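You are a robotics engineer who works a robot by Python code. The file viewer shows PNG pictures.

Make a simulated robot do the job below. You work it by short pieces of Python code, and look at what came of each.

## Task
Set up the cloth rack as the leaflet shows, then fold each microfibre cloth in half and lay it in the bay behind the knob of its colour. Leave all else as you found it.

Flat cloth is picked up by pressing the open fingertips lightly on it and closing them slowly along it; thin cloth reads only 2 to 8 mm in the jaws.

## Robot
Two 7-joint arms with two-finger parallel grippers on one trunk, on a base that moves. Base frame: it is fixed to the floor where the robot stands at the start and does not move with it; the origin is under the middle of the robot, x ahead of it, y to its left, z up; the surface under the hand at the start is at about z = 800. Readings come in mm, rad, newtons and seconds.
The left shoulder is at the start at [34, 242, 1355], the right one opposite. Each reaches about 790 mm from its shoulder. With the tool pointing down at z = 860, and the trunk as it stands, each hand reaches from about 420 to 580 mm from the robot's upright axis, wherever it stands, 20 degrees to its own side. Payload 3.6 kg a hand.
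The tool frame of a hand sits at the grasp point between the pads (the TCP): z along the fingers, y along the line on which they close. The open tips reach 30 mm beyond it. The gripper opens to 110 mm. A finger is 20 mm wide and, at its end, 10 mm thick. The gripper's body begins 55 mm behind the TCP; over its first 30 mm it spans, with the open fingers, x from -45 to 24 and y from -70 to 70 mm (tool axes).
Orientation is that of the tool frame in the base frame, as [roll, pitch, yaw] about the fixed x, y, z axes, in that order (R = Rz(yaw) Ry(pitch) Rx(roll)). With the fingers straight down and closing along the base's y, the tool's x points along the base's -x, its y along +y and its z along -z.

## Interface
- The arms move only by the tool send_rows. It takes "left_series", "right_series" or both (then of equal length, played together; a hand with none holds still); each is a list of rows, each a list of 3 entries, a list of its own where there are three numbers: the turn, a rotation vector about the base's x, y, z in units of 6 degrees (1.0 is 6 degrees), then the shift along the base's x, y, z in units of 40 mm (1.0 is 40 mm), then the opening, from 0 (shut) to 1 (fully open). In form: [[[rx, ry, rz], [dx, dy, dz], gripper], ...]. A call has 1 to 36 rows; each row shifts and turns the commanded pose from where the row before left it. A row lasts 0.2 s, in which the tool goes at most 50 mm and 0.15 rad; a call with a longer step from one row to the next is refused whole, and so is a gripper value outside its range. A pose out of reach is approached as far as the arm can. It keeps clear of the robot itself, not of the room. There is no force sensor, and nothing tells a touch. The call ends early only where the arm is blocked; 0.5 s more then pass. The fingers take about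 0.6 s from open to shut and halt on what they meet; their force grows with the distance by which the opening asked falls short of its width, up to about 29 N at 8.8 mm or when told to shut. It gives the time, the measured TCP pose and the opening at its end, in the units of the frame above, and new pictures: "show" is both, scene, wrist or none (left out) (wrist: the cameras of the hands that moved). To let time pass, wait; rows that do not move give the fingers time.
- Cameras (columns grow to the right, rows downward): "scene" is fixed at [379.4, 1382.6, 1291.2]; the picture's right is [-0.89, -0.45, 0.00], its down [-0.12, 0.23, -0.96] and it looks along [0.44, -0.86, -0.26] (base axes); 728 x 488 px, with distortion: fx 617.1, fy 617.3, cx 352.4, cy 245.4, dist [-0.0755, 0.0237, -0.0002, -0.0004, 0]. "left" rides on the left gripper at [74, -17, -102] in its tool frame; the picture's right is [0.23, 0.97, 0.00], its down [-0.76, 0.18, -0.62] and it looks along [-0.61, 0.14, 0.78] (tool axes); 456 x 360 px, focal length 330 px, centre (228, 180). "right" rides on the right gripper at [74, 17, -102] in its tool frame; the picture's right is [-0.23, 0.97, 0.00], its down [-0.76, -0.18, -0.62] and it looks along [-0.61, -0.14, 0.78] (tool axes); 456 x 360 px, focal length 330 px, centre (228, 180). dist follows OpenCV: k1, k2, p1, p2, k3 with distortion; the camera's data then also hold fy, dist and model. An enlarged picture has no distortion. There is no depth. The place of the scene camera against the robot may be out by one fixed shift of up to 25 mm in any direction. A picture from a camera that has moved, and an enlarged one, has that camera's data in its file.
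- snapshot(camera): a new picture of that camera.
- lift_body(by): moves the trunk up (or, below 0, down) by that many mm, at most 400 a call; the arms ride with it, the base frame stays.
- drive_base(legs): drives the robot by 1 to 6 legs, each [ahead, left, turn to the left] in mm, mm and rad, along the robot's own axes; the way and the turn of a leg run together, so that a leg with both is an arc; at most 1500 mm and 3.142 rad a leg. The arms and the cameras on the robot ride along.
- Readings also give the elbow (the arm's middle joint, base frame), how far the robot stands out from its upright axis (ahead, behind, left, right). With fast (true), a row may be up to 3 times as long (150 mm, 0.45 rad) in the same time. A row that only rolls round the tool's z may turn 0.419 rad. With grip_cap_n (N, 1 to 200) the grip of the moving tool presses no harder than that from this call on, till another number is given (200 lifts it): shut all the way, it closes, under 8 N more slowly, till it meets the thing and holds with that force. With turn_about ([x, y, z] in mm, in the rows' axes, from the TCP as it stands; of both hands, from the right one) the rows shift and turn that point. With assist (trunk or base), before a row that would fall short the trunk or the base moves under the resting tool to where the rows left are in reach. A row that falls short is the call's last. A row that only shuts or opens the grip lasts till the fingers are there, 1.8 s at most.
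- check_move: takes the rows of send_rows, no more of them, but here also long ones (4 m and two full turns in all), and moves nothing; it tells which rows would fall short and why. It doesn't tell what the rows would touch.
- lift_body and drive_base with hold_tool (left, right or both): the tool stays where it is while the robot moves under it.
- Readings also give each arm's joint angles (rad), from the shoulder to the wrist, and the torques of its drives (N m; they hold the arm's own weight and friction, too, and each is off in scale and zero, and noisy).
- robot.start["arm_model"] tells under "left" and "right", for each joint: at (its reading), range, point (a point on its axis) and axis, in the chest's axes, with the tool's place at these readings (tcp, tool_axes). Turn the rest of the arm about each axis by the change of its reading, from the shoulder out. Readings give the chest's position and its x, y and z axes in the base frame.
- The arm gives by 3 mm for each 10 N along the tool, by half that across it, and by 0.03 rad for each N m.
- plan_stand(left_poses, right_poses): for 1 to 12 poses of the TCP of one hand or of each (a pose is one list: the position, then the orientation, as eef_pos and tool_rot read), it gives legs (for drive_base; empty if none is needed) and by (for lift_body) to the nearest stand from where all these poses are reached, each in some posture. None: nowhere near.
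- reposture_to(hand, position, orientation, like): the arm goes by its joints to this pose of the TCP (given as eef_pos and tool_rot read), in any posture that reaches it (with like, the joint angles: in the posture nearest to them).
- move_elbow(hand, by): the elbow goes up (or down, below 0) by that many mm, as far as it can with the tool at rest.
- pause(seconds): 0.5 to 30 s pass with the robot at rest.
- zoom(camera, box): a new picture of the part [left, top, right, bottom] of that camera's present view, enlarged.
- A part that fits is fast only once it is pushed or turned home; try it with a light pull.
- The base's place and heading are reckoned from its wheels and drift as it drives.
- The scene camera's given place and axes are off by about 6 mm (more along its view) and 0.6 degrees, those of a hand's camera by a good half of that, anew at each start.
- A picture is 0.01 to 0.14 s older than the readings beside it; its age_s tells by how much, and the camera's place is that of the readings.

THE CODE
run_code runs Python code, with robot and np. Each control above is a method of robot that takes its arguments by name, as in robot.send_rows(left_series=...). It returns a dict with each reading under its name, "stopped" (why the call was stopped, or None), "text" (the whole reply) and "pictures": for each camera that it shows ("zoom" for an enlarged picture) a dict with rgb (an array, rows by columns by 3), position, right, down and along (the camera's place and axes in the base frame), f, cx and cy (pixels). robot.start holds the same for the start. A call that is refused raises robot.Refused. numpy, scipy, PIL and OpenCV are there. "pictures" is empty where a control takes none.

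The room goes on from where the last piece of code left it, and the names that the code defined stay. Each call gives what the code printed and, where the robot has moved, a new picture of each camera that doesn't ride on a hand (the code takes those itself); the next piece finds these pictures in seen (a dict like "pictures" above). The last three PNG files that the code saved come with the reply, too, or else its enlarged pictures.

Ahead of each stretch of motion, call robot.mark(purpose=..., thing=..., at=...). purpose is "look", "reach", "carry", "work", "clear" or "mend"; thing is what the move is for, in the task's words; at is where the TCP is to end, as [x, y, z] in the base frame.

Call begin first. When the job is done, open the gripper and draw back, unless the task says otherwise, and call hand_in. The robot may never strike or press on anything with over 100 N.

Request:
begin()

```text
The code runs in /workdir/runs/start0.
clock: 0.0
left_eef_pos: [346.3, -25.3, 973.2]
left_tool_rot: [3.141, -0.001, -3.141]
left_finger_gap: 109.6
left_joint angles: [0.398, -0.141, -0.784, 1.63, 1.244, -2.613, 1.923]
left_joint torques: [7.28, -4.97, 0.5, 6.02, -0.04, 0.07, 0.03]
left_elbow: [161.1, 177.9, 1077.3]
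right_eef_pos: [374.0, -451.0, 1082.5]
right_tool_rot: [-3.14, -0.001, -3.14]
right_finger_gap: 110.1
right_joint angles: [0.653, 1.358, -0.747, 1.854, 1.939, -1.817, 0.991]
right_joint torques: [10.44, 10.75, 8.93, 0.16, 0.01, -0.11, -0.11]
right_elbow: [99.6, -545.7, 1297.1]
trunk travel left (down, up): [-469.0, 294.0]
robot x, y, heading: [1.0, 0.2, -0.002]
stands out: [433.0, 270.0, 302.0, 611.0]
chest position: [15.2, -1.3, 1355.4]
chest axes: [[0.9992, 0.0, -0.039], [0.0, 1.0, 0.0002], [0.039, -0.0002, 0.9992]]
at 0 s; pictures: scene
```

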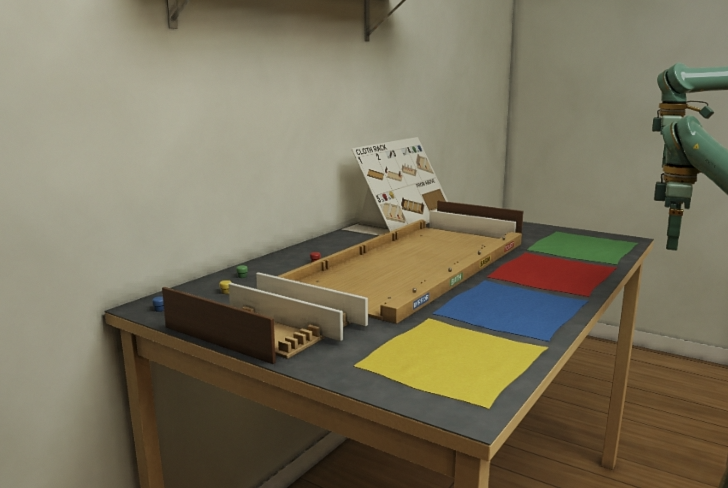

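```python
print(robot.start.keys())
for k,v in robot.start.items():
    if k not in('pictures','text'): print(k, v)
print({k:(type(v)) for k,v in robot.start['pictures'].items()})
p=robot.start['pictures']['scene']; print({k:v for k,v in p.items() if k!='rgb'})
z=robot.zoom(camera='scene',box=[340,128,460,240])
print({k:v for k,v in z['pictures']['zoom'].items() if k!='rgb'}, z['pictures']['zoom']['rgb'].shape)
```

```text
dict_keys(['stopped', 'text', 'clock', 'left_eef_pos', 'left_tool_rot', 'left_finger_gap', 'left_joint angles', 'left_joint torques', 'left_elbow', 'right_eef_pos', 'right_tool_rot', 'right_finger_gap', 'right_joint angles', 'right_joint torques', 'right_elbow', 'trunk travel left (down, up)', 'robot x, y, heading', 'stands out', 'chest position', 'chest axes', 'pictures', 'arm_model'])
stopped None
clock 0.0
left_eef_pos [346.3, -25.3, 973.2]
left_tool_rot [3.141, -0.001, -3.141]
left_finger_gap 109.6
left_joint angles [0.398, -0.141, -0.784, 1.63, 1.244, -2.613, 1.923]
left_joint torques [7.28, -4.97, 0.5, 6.02, -0.04, 0.07, 0.03]
left_elbow [161.1, 177.9, 1077.3]
right_eef_pos [374.0, -451.0, 1082.5]
right_tool_rot [-3.14, -0.001, -3.14]
right_finger_gap 110.1
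right_joint angles [0.653, 1.358, -0.747, 1.854, 1.939, -1.817, 0.991]
right_joint torques [10.44, 10.75, 8.93, 0.16, 0.01, -0.11, -0.11]
right_elbow [99.6, -545.7, 1297.1]
trunk travel left (down, up) [-469.0, 294.0]
robot x, y, heading [1.0, 0.2, -0.002]
stands out [433.0, 270.0, 302.0, 611.0]
chest position [15.2, -1.3, 1355.4]
chest axes [[0.9992, 0.0, -0.039], [0.0, 1.0, 0.0002], [0.039, -0.0002, 0.9992]]
arm_model {'left': {'at': [0.39794, -0.14137, -0.78295, 1.63049, 1.24442, -2.61293, 1.92318], 'range': [[-1.15192, 2.96706], [-0.40143, 2.56563], [-2.56563, 2.56563], [0.03491, 2.51327], [-2.86234, 2.86234], [-2.86234, 2.86234], [-3.00197, 3.00197]], 'point': [[19.6, 174.0, 0.2], [19.6, 242.0, 0.2], [55.5, 228.8, -85.2], [157.3, 177.6, -273.8], [224.0, 108.8, -261.0], [339.7, -26.0, -178.7], [341.8, -26.0, -233.6]], 'axis': [[0.0, -1.0, 0.0002], [0.9218, 0.0001, 0.3878], [-0.3839, 0.1412, 0.9125], [-0.6889, -0.7018, -0.1812], [-0.5909, 0.6885, -0.4205], [-0.8312, 0.2993, 0.4686], [-0.0383, 0.0003, 0.9993]], 'slides': [False, False, False, False, False, False, False], 'tcp': [347.0, -26.1, -368.5], 'tool_axes': [[-0.9993, 0.0002, -0.0383], [0.0002, 1.0, -0.0003], [0.0383, -0.0003, -0.9993]]}, 'right': {'at': [0.65206, 1.35874, -0.74752, 1.85302, 1.93889, -1.81654, 0.99205], 'range': [[-1.15192, 2.96706], [-0.40143, 2.56563], [-2.56563, 2.56563], [0.03491, 2.51327], [-2.86234, 2.86234], [-2.86234, 2.86234], [-3.00197, 3.00197]], 'point': [[19.6, -173.3, 0.3], [19.6, -241.4, 0.3], [31.5, -332.9, -15.3], [88.2, -542.2, -54.2], [183.8, -530.7, -62.6], [362.3, -450.4, -69.1], [364.4, -450.5, -124.1]], 'axis': [[0.0, -1.0, 0.0002], [-0.7946, -0.0001, -0.6071], [0.1278, -0.9776, -0.167], [0.105, -0.1541, 0.9825], [0.9116, 0.4098, -0.0331], [0.7444, -0.4734, -0.471], [0.0387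, -0.0015, -0.9993]], 'slides': [False, False, False, False, False, False, False], 'tcp': [369.7, -450.7, -259.0], 'tool_axes': [[-0.9993, -0.0015, -0.0387], [-0.0014, 1.0, -0.0016], [0.0387, -0.0015, -0.9993]]}}
{'scene': <class 'dict'>, 'right': <class 'dict'>, 'left': <class 'dict'>}
{'position': array([ 379.4, 1382.6, 1291.2]), 'right': array([-0.8906, -0.4547,  0.    ]), 'down': array([-0.1195,  0.2341, -0.9648]), 'along': array([ 0.4387, -0.8593, -0.2628]), 'f': 617.1, 'cx': 352.4, 'cy': 245.4, 'fy': 617.3, 'dist': array([-0.0755,  0.0237, -0.0002, -0.0004,  0.    ]), 'model': 'radial', 'age_s': 0.045}
{'position': array([ 379.4, 1382.6, 1291.2]), 'right': array([-0.8906, -0.4547,  0.    ]), 'down': array([-0.1195,  0.2341, -0.9648]), 'along': array([ 0.4387, -0.8593, -0.2628]), 'f': 2661.5, 'cx': 157.5, 'cy': 508.5, 'age_s': 0.045} (485, 728, 3)
at 0 s; pictures: 002_zoom.png
```

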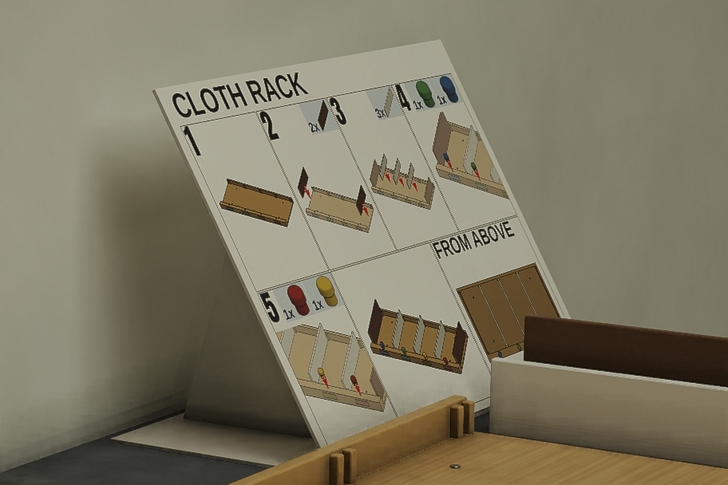

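```python
from PIL import Image
import cv2
def sv(img,name,scale=1):
    im=Image.fromarray(np.asarray(img).astype(np.uint8))
    if scale!=1: im=im.resize((int(im.width*scale),int(im.height*scale)),Image.LANCZOS)
    im.save(name)
def zm(cam,box,name=None,scale=1):
    z=robot.zoom(camera=cam,box=box)['pictures']['zoom']
    if name: sv(z['rgb'],name,scale)
    return z
zA=zm('scene',[385,138,445,178],'a.png',1.6)
zB=zm('scene',[368,180,428,225],'b.png',1.6)
zC=zm('scene',[400,170,460,210],'c.png',1.6)
```

```text
at 0 s; pictures: a.png, b.png, c.png
```

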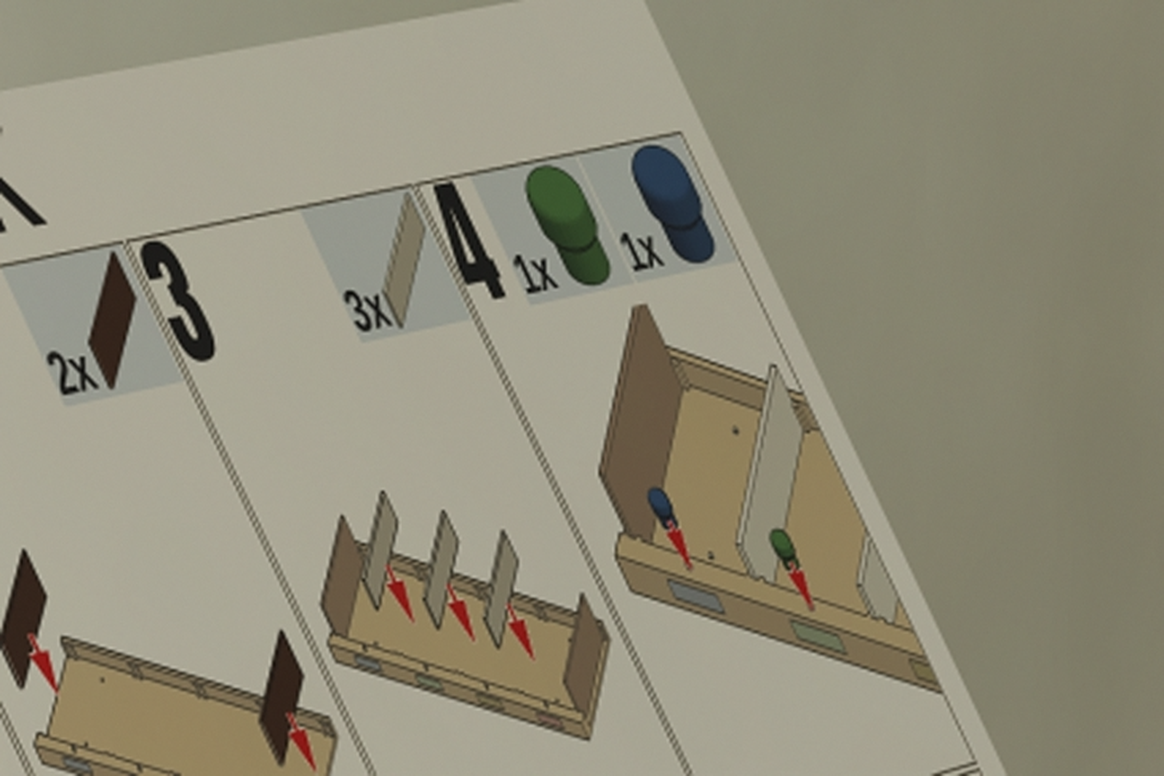

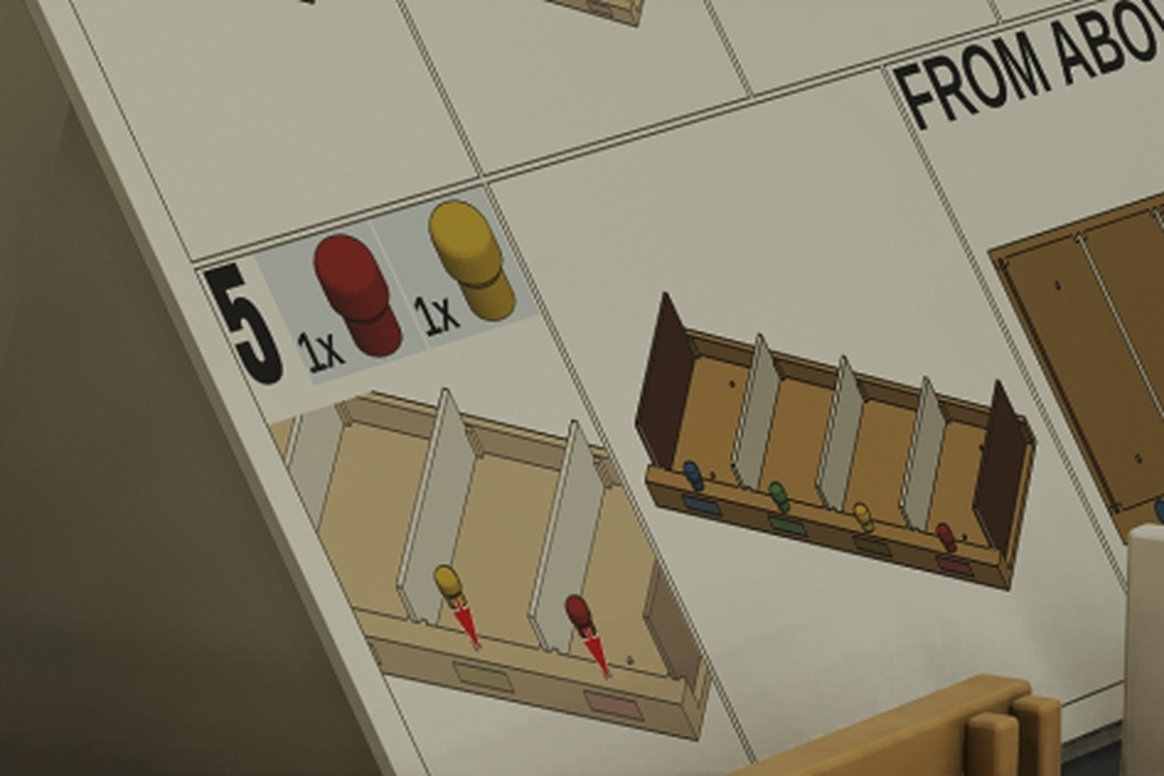

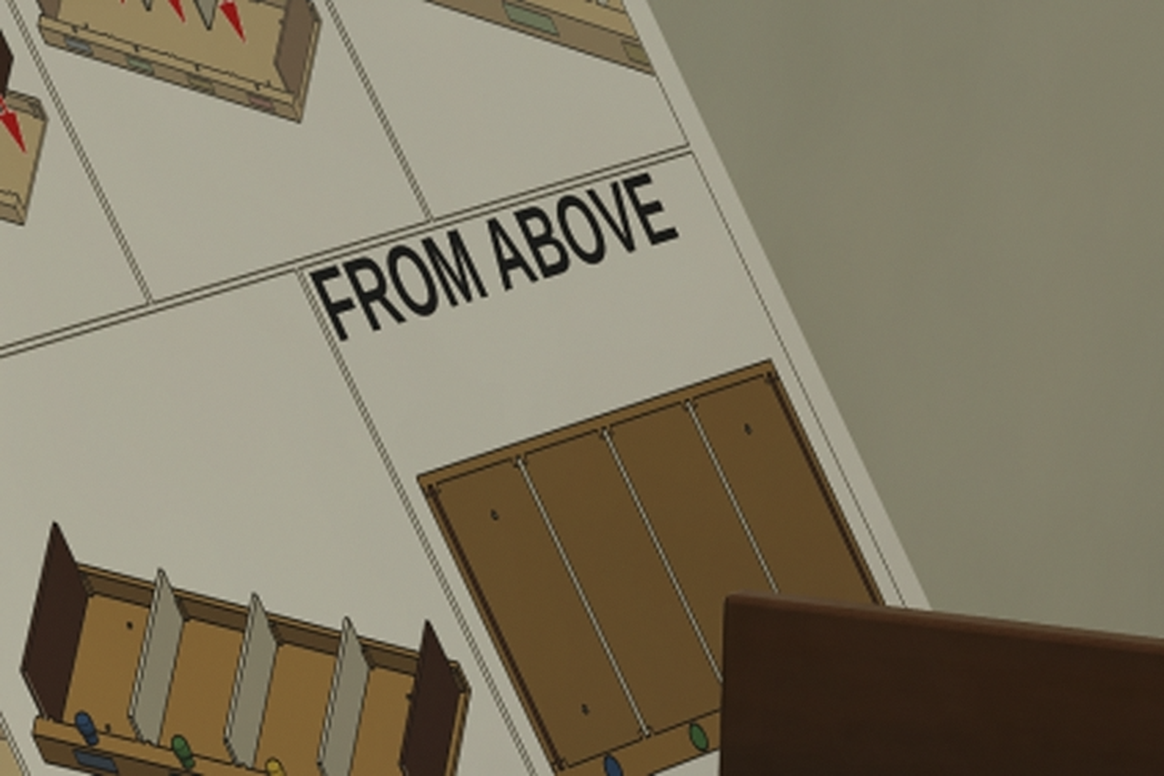

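```python
zD=zm('scene',[140,240,380,380],'a.png',1.6)
zE=zm('scene',[270,200,540,340],'b.png',1.6)
zF=zm('scene',[410,185,550,275],'c.png',1.6)
```

```text
at 0 s; pictures: a.png, b.png, c.png
```

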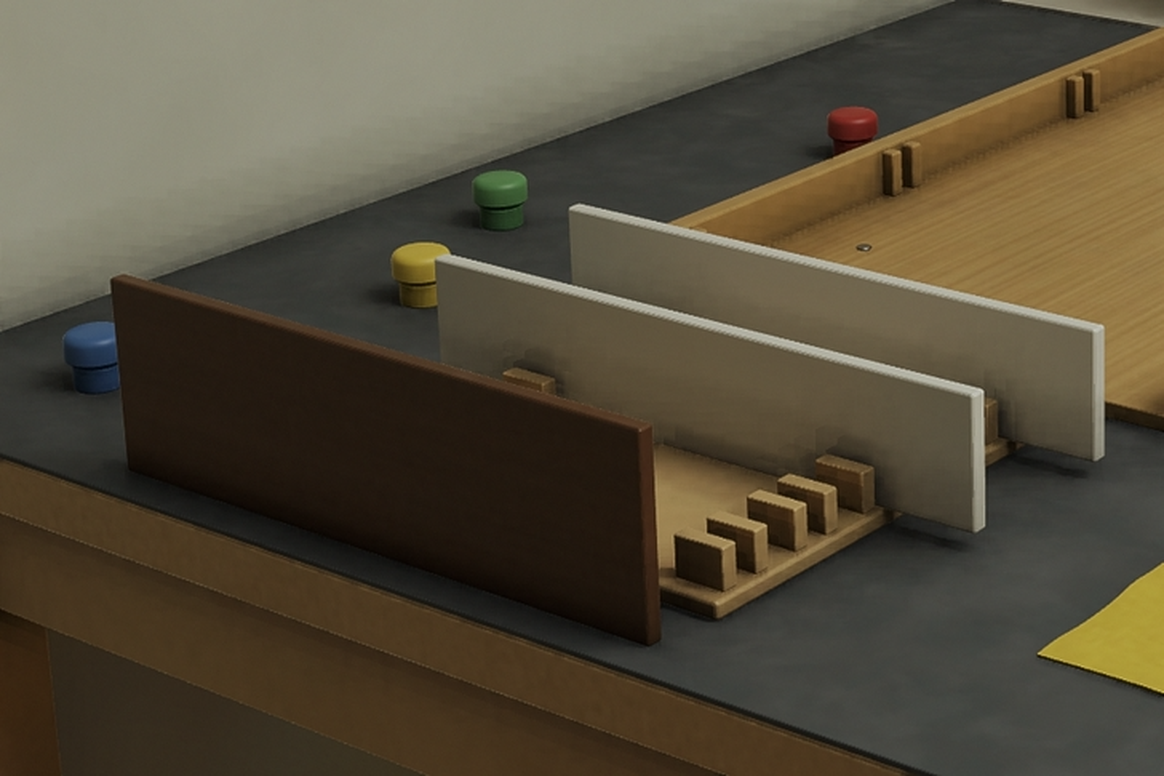

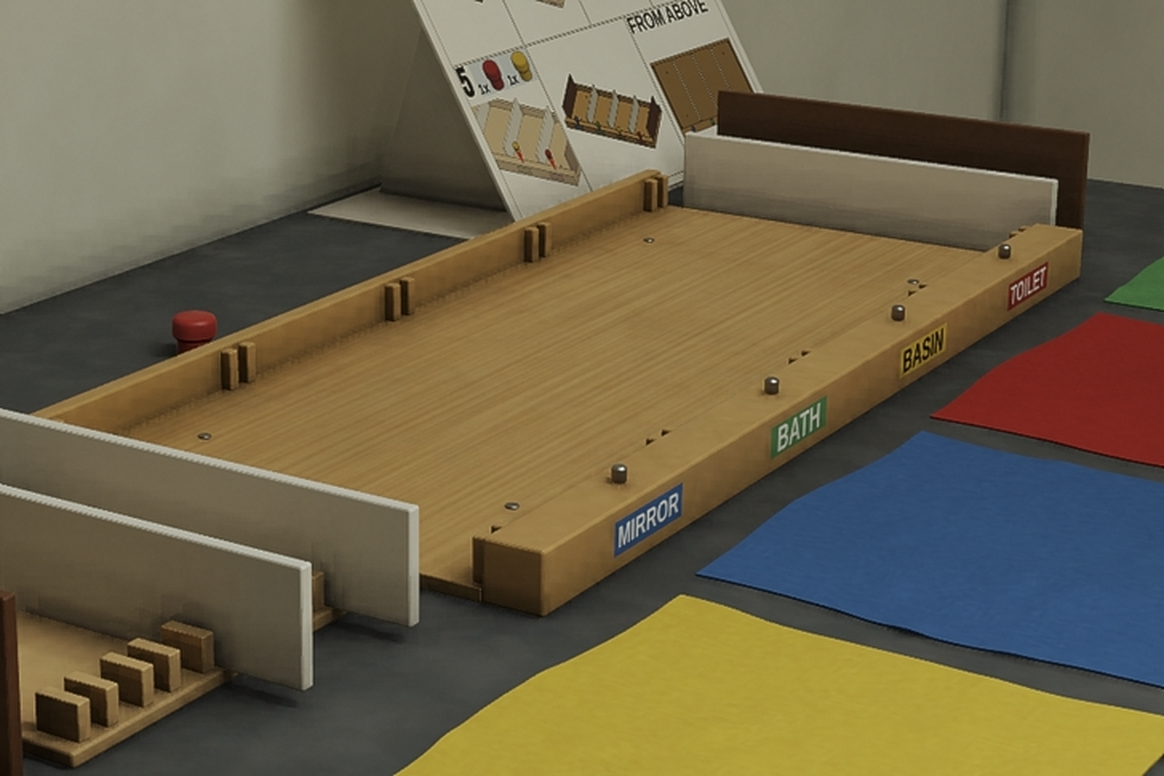

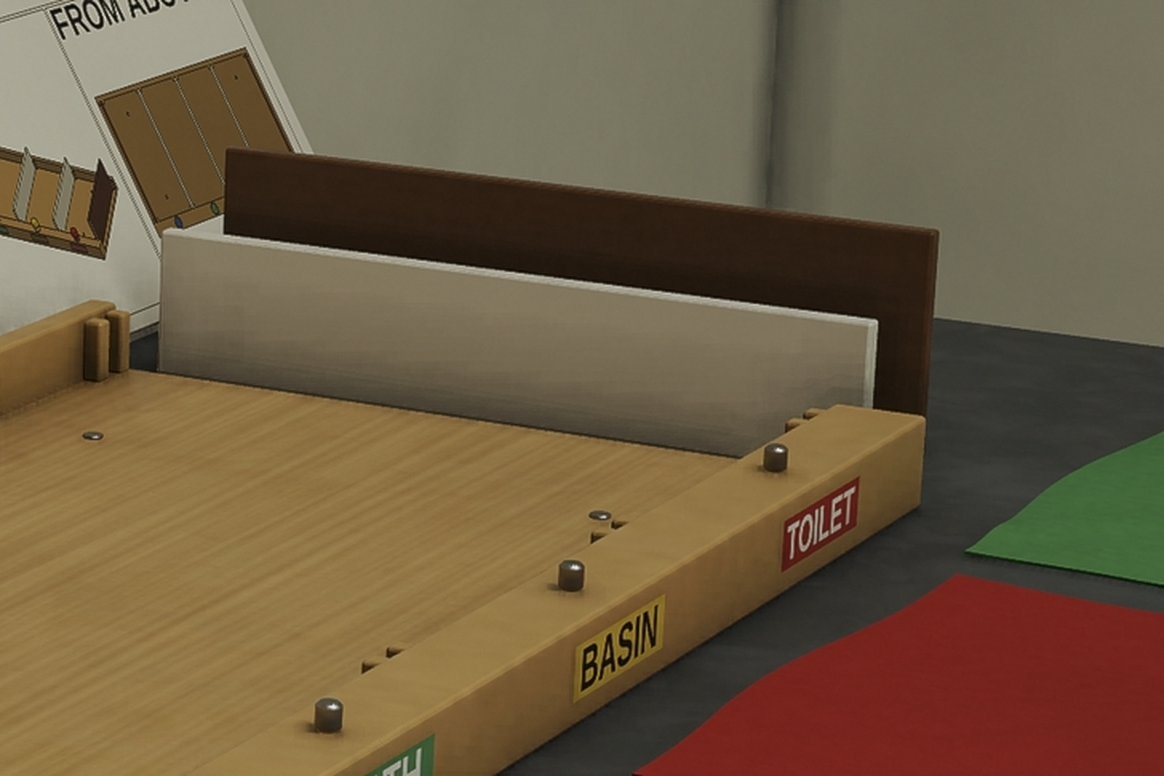

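```python
from scipy.spatial.transform import Rotation as Rot
np.set_printoptions(precision=1,suppress=True,linewidth=160)
def ray(p,u,v):
    if 'dist' in p and p.get('dist') is not None:
        K=np.array([[p['f'],0,p['cx']],[0,p.get('fy',p['f']),p['cy']],[0,0,1.]])
        x,y=cv2.undistortPoints(np.array([[[u,v]]],float),K,np.array(p['dist'],float))[0,0]
    else:
        x=(u-p['cx'])/p['f']; y=(v-p['cy'])/p['f']
    d=np.array(p['right'])*x+np.array(p['down'])*y+np.array(p['along'])
    return np.array(p['position'],float), d/np.linalg.norm(d)
def onz(p,u,v,z):
    o,d=ray(p,u,v); return o+d*(z-o[2])/d[2]
def proj(p,P):
    q=np.array(P,float)-p['position']
    x=q@p['right']/(q@p['along']); y=q@p['down']/(q@p['along'])
    if p.get('dist') is not None:
        k1,k2,p1,p2,k3=p['dist']; r2=x*x+y*y; s=1+k1*r2+k2*r2*r2+k3*r2**3
        x,y=x*s+2*p1*x*y+p2*(r2+2*x*x), y*s+p1*(r2+2*y*y)+2*p2*x*y
    return np.array([p['cx']+p['f']*x,p['cy']+p.get('fy',p['f'])*y])
def tri(obs):
    A=np.zeros((3,3));b=np.zeros(3);rs=[]
    for p,u,v in obs:
        o,d=ray(p,u,v);M=np.eye(3)-np.outer(d,d);A+=M;b+=M@o;rs.append((o,M))
    P=np.linalg.solve(A,b)
    return P,[float(np.linalg.norm(M@(P-o))) for o,M in rs]
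S0=robot.start['pictures']['scene']
L0=robot.snapshot(camera='left')['pictures']['left'];R0=robot.snapshot(camera='right')['pictures']['right']
for p in(L0,R0): print({k:v for k,v in p.items() if k!='rgb'})
sv(L0['rgb'],'a.png',2);sv(R0['rgb'],'b.png',2)
sv(S0['rgb'],'c.png',2)
for n,(u,v) in dict(tab1=(104,312),tab2=(490,446),tab3=(654,239),y1=(355,366),y2=(429,319),y3=(548,347),y4=(490,408),b1=(432,313),b2=(484,280),b3=(587,299),b4=(549,341),r1=(488,276),r2=(527,252),r3=(616,267),r4=(588,296),g1=(528,249),g2=(556,232),g3=(637,243),g4=(616,264)).items():
    print(n,onz(S0,u,v,800))
```

```text
{'position': array([ 273.2,  -43.4, 1077.1]), 'right': array([-0.2,  1. ,  0. ]), 'down': array([0.8, 0.2, 0.6]), 'along': array([ 0.6,  0.1, -0.8]), 'f': 330.1, 'cx': 228.0, 'cy': 180.0, 'age_s': 0.026}
{'position': array([ 300.5, -433.6, 1185.2]), 'right': array([ 0.2,  1. , -0. ]), 'down': array([ 0.8, -0.2,  0.6]), 'along': array([ 0.6, -0.1, -0.8]), 'f': 330.1, 'cx': 228.0, 'cy': 180.0, 'age_s': 0.041}
tab1 [1431.3  517.6  800. ]
tab2 [547.4 633.2 800. ]
tab3 [ 373.1 -732.6  800. ]
y1 [826.7 496.2 800. ]
y2 [786.8 229.1 800. ]
y3 [534.6 261.4 800. ]
y4 [574.7 531.8 800. ]
b1 [793.  193.7 800. ]
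b2 [753.2 -78.9 800. ]
b3 [500.4 -49.9 800. ]
b4 [537.9 232.1 800. ]
r1 [ 752.7 -115.5  800. ]
r2 [ 709.9 -390.7  800. ]
r3 [ 459.8 -350.2  800. ]
r4 [500.8 -72.4 800. ]
g1 [ 714.1 -425.3  800. ]
g2 [ 674.  -681.6  800. ]
g3 [ 420.6 -652.7  800. ]
g4 [ 462.1 -380.3  800. ]
at 0 s; pictures: a.png, b.png, c.png
```

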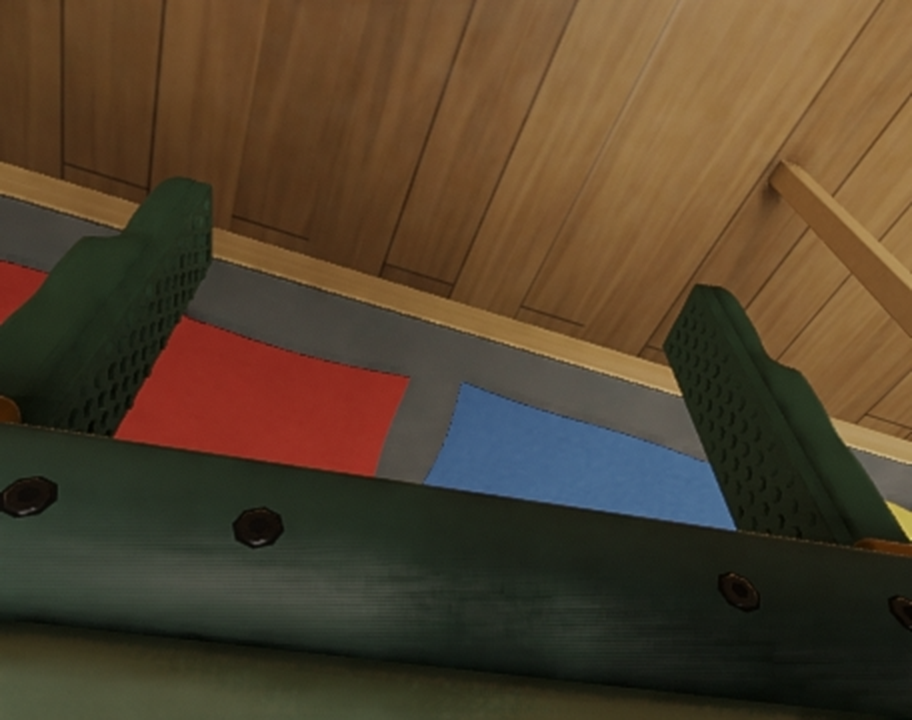

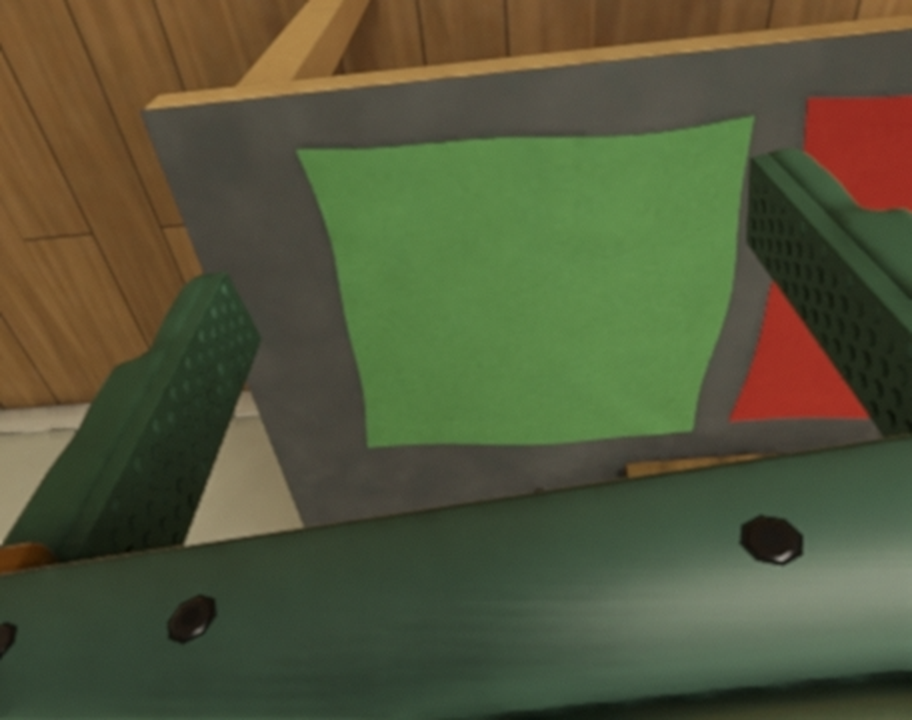

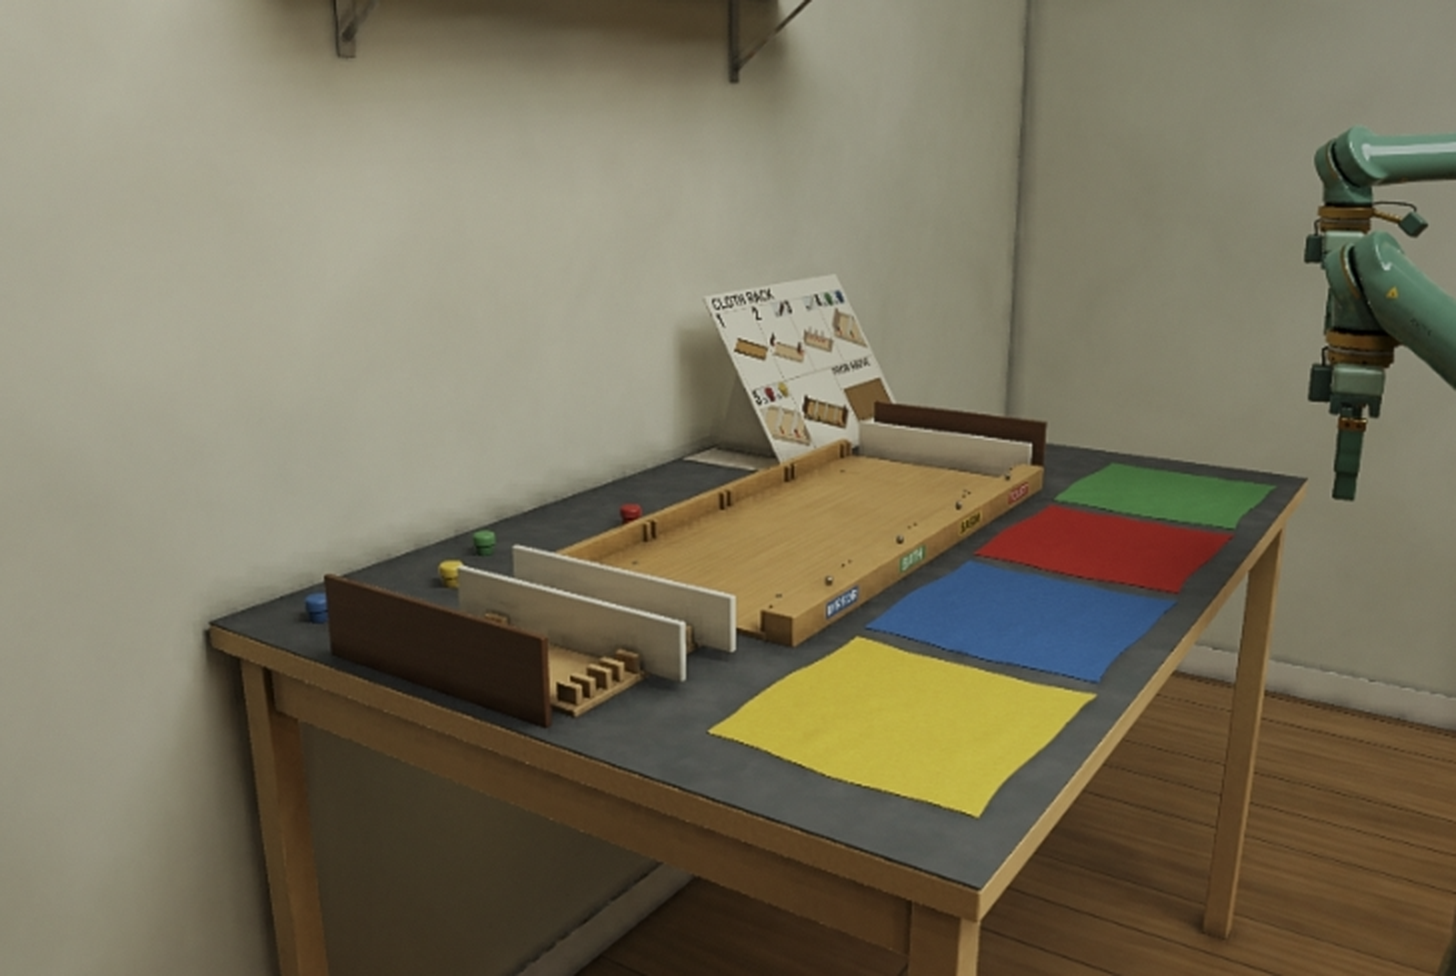

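```python
np.set_printoptions(precision=3,suppress=True,linewidth=160)
for p in(L0,R0): print({k:v for k,v in p.items() if k!='rgb'})
np.set_printoptions(precision=1,suppress=True,linewidth=160)
def cmask(rgb,c):
    h=cv2.cvtColor(np.ascontiguousarray(rgb).astype(np.uint8),cv2.COLOR_RGB2HSV).astype(int)
    H,S,V=h[...,0],h[...,1],h[...,2]
    if c=='green': m=(H>40)&(H<72)&(S>90)&(V>60)
    if c=='red': m=((H<7)|(H>172))&(S>140)&(V>55)
    if c=='blue': m=(H>98)&(H<120)&(S>100)&(V>50)
    if c=='yellow': m=(H>22)&(H<34)&(S>160)&(V>90)
    return m.astype(np.uint8)
def biggest(m):
    n,l,s,_=cv2.connectedComponentsWithStats(m)
    i=1+np.argmax(s[1:,4]); return (l==i).astype(np.uint8)
def quad(p,c,z=800):
    m=biggest(cmask(p['rgb'],c))
    ct=max(cv2.findContours(m,cv2.RETR_EXTERNAL,cv2.CHAIN_APPROX_NONE)[0],key=len)[:,0,:].astype(float)
    W=np.array([onz(p,u,v,z) for u,v in ct])
    out=[]
    for d in([1,1],[1,-1],[-1,-1],[-1,1]):
        i=np.argmax(W[:,:2]@np.array(d)); out.append((ct[i],W[i]))
    return out,W
Zc={}
for c,box in dict(yellow=[345,300,560,420],blue=[425,260,595,350],red=[480,235,625,305],green=[520,215,645,275]).items():
    Zc[c]=zm('scene',box)
    q,W=quad(Zc[c],c)
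    print(c,[w[:2] for _,w in q])
Zr=zm('right',[130,40,400,240])
qr,_=quad(Zr,'green'); print([w[:2] for _,w in qr])
qs,_=quad(Zc['green'],'green')
for (a,_),(b,_) in zip(qr,qs): print(tri([(Zr,*a),(Zc['green'],*b)]))
for n,(u,v) in dict(red=(410/2,377/2),blue=(462/2,382/2),e1=(0,196/2),e2=(680/2,393/2)).items(): print(n,onz(L0,u,v,800))
for n,(u,v) in dict(red=(808/2,98/2),red2=(731/2,421/2),tc=(146/2,108/2),e2=(900/2,29/2)).items(): print(n,onz(R0,u,v,800))
```

```text
{'position': array([ 273.2,  -43.4, 1077.1]), 'right': array([-0.226,  0.974,  0.001]), 'down': array([0.763, 0.177, 0.622]), 'along': array([ 0.606,  0.141, -0.783]), 'f': 330.1, 'cx': 228.0, 'cy': 180.0, 'age_s': 0.026}
{'position': array([ 300.5, -433.6, 1185.2]), 'right': array([ 0.225,  0.975, -0.001]), 'down': array([ 0.763, -0.175,  0.623]), 'along': array([ 0.607, -0.141, -0.782]), 'f': 330.1, 'cx': 228.0, 'cy': 180.0, 'age_s': 0.041}
yellow [array([828.2, 495.2]), array([788. , 227.9]), array([534.5, 265.6]), array([576.8, 531.6])]
blue [array([790.8, 196.3]), array([751.3, -77.8]), array([495.2, -38.4]), array([537.3, 231.2])]
red [array([ 754.3, -108.5]), array([ 713.3, -381.4]), array([ 457.4, -348.6]), array([498.4, -71.9])]
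green [array([ 715.6, -415.7]), array([ 674.4, -690.6]), array([ 419.1, -658.1]), array([ 459.6, -377.8])]
[array([ 713.1, -333.8]), array([ 671.8, -594. ]), array([ 422.8, -559.7]), array([ 461.6, -297.5])]
(array([ 698.6, -338.1,  818.5]), [3.6769738840564514, 3.676973884056431])
(array([ 656.7, -586.5,  821.6]), [4.1770155658246475, 4.177015565824636])
(array([ 415.9, -551.6,  825.2]), [1.1286682130897758, 1.128668213089714])
(array([ 454.9, -304.4,  819.9]), [1.4823775493953528, 1.4823775493951947])
red [504.8 -15.2 800. ]
blue [501.9  13.3 800. ]
e1 [ 442.4 -213.4  800. ]
e2 [482.2 133.8 800. ]
red [ 458.9 -266.1  800. ]
red2 [ 709.7 -301.5  800. ]
tc [ 379.9 -634.5  800. ]
e2 [ 432.5 -221.9  800. ]
at 0 s; pictures: 013_zoom.png, 014_zoom.png, 015_zoom.png
```

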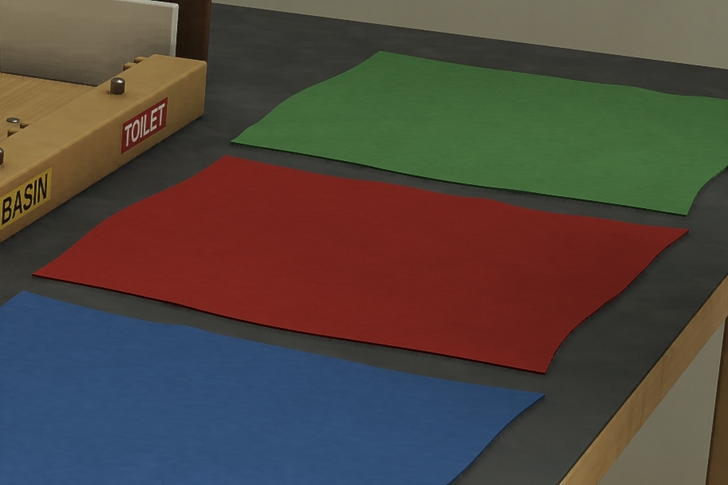

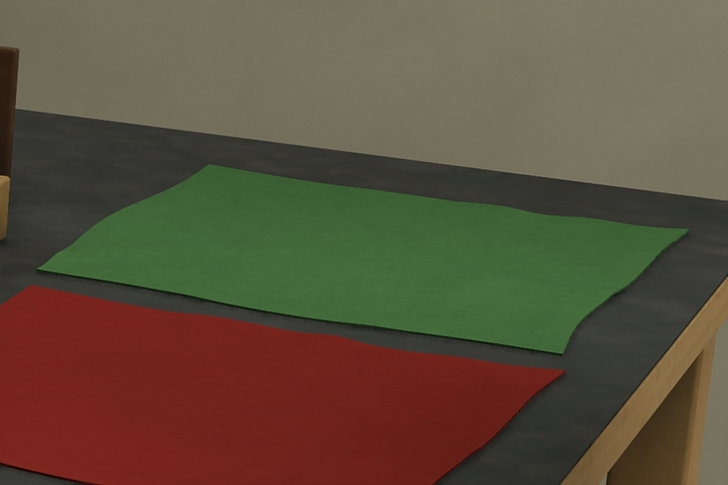

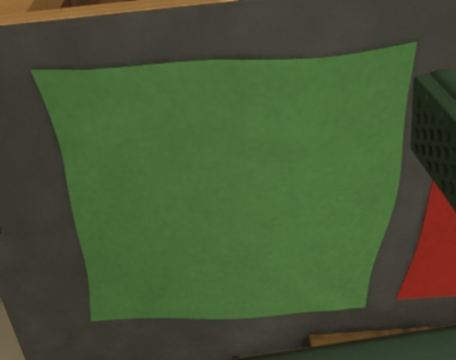

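```python
from PIL import ImageDraw
def show(p,name,scale=2,pts=None,grid=0,crop=None,lines=None):
    im=Image.fromarray(p['rgb'].astype(np.uint8))
    x0,y0=0,0
    if crop: x0,y0=crop[:2]; im=im.crop(crop)
    im=im.resize((int(im.width*scale),int(im.height*scale)),Image.BICUBIC)
    d=ImageDraw.Draw(im)
    f=lambda u,v:((u-x0+.5)*scale-.5,(v-y0+.5)*scale-.5)
    if grid:
        for u in range(0,p['rgb'].shape[1],grid):
            for v in range(0,p['rgb'].shape[0],grid):
                a,b=f(u,v); d.line([a-2,b,a+2,b],fill=(0,255,255)); d.line([a,b-2,a,b+2],fill=(0,255,255))
            d.text((f(u,0)[0]+2,0),str(u),fill=(255,255,0))
        for v in range(0,p['rgb'].shape[0],grid): d.text((0,f(0,v)[1]+2),str(v),fill=(255,255,0))
    for P in (pts if pts is not None else []):
        a,b=f(*proj(p,P)); d.ellipse([a-2,b-2,a+2,b+2],outline=(255,0,255))
    for ln in (lines or []):
        d.line([f(*proj(p,P)) for P in ln],fill=(255,0,255))
    im.save(name)
zh=zm('scene',[630,150,728,260])
T=np.array([346.3,-25.3,973.2])
pts=[T+[sx,sy,-30] for sx in(-10,10) for sy in(-65,-55,55,65)]
show(zh,'a.png',2,pts=pts)
zl=zm('left',[0,60,456,300]); show(L0,'b.png',3,pts=pts)
T=np.array([374.0,-451.0,1082.5])
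pts=[T+[sx,sy,-30] for sx in(-10,10) for sy in(-65,-55,55,65)]
show(R0,'c.png',3,pts=pts)
```

```text
at 0 s; pictures: a.png, b.png, c.png
```

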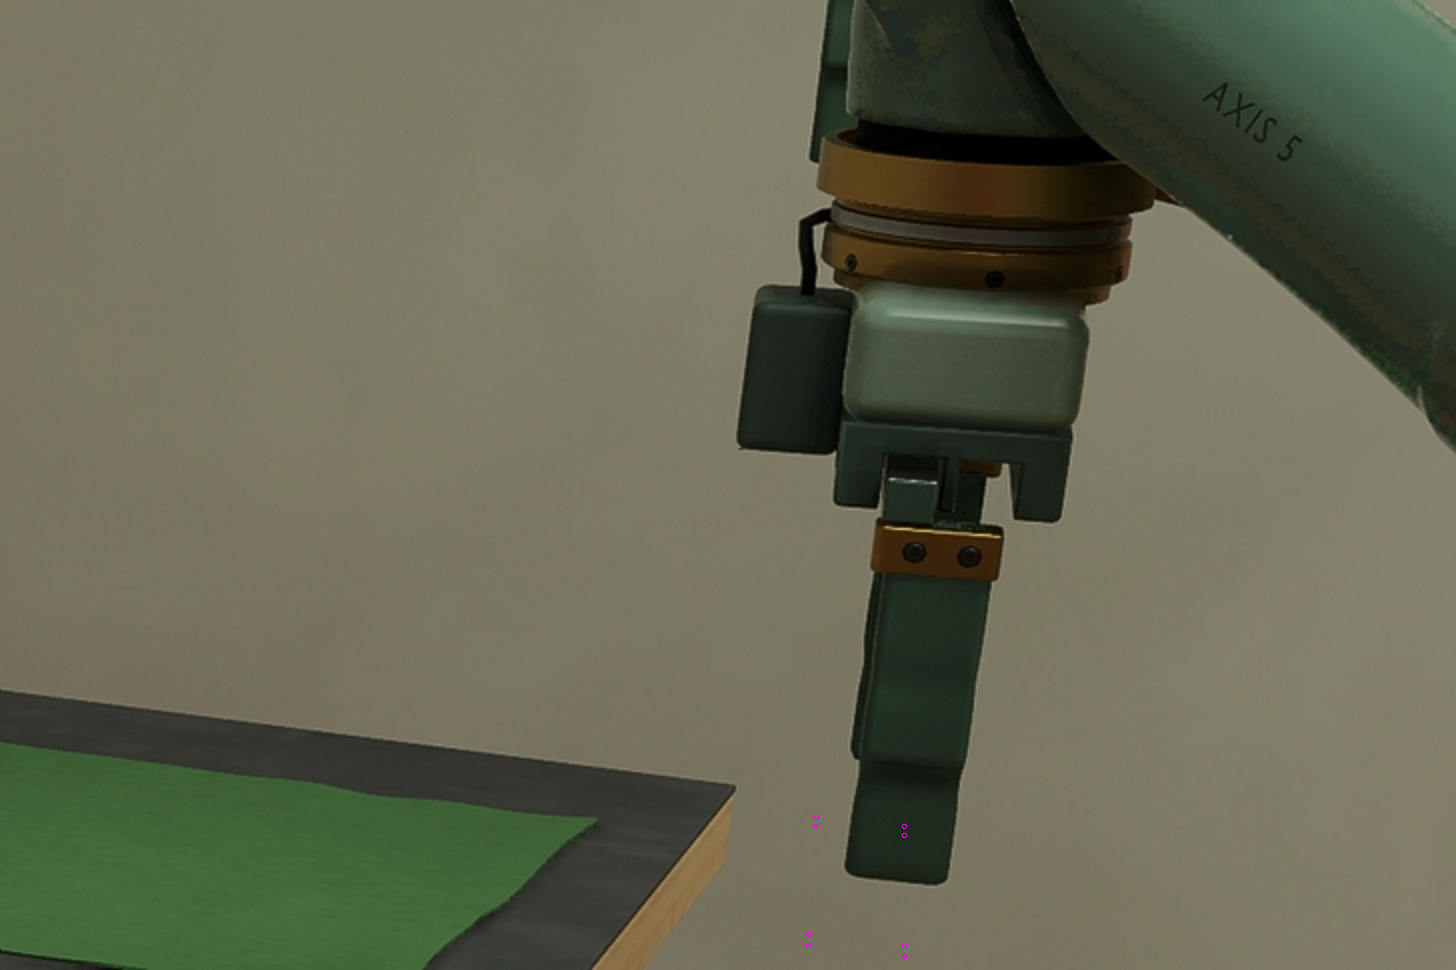

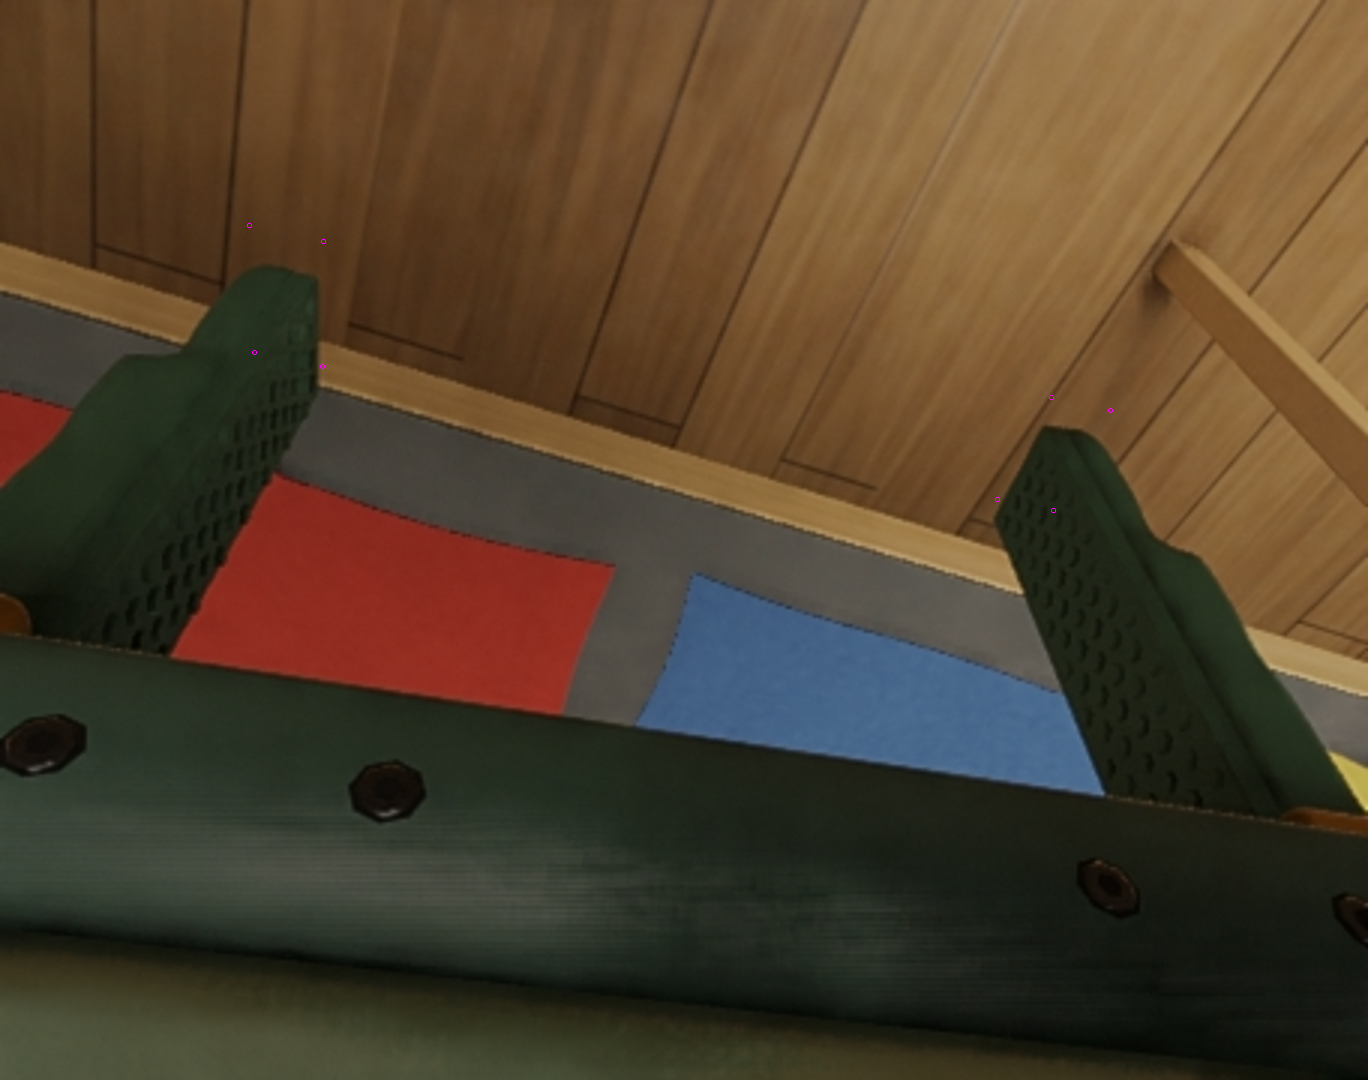

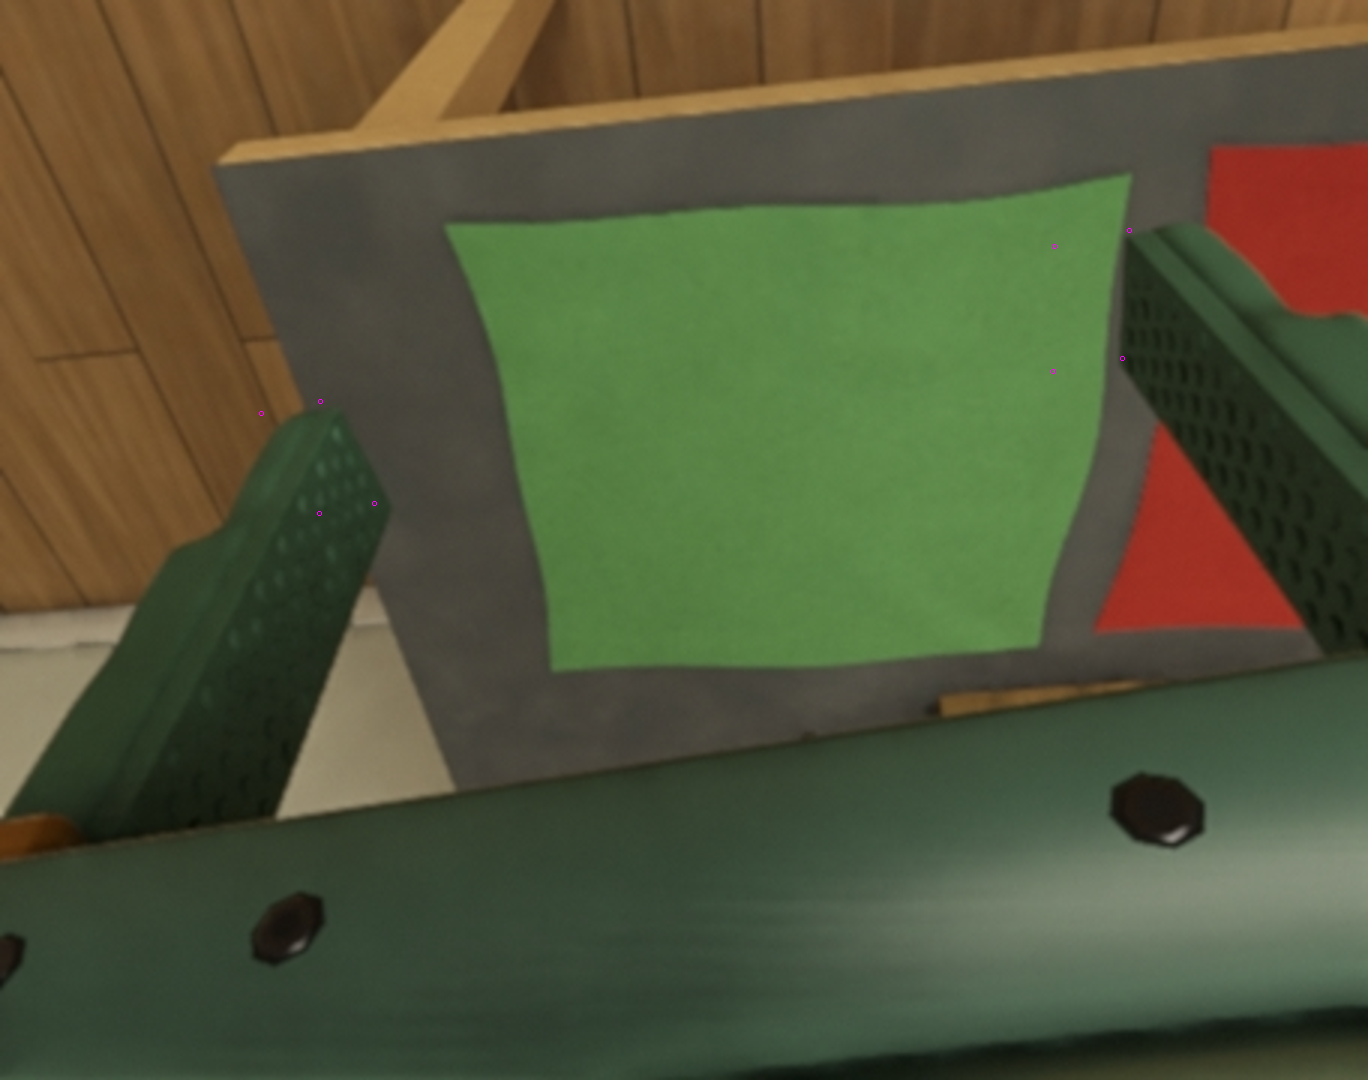

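```python
Z1=zm('scene',[145,270,265,350]); show(Z1,'a.png',2,grid=50)
Z2=zm('scene',[255,285,375,365]); show(Z2,'b.png',2,grid=50)
Z3=zm('scene',[365,255,485,335]); show(Z3,'c.png',2,grid=50)
```

```text
at 0 s; pictures: a.png, b.png, c.png
```

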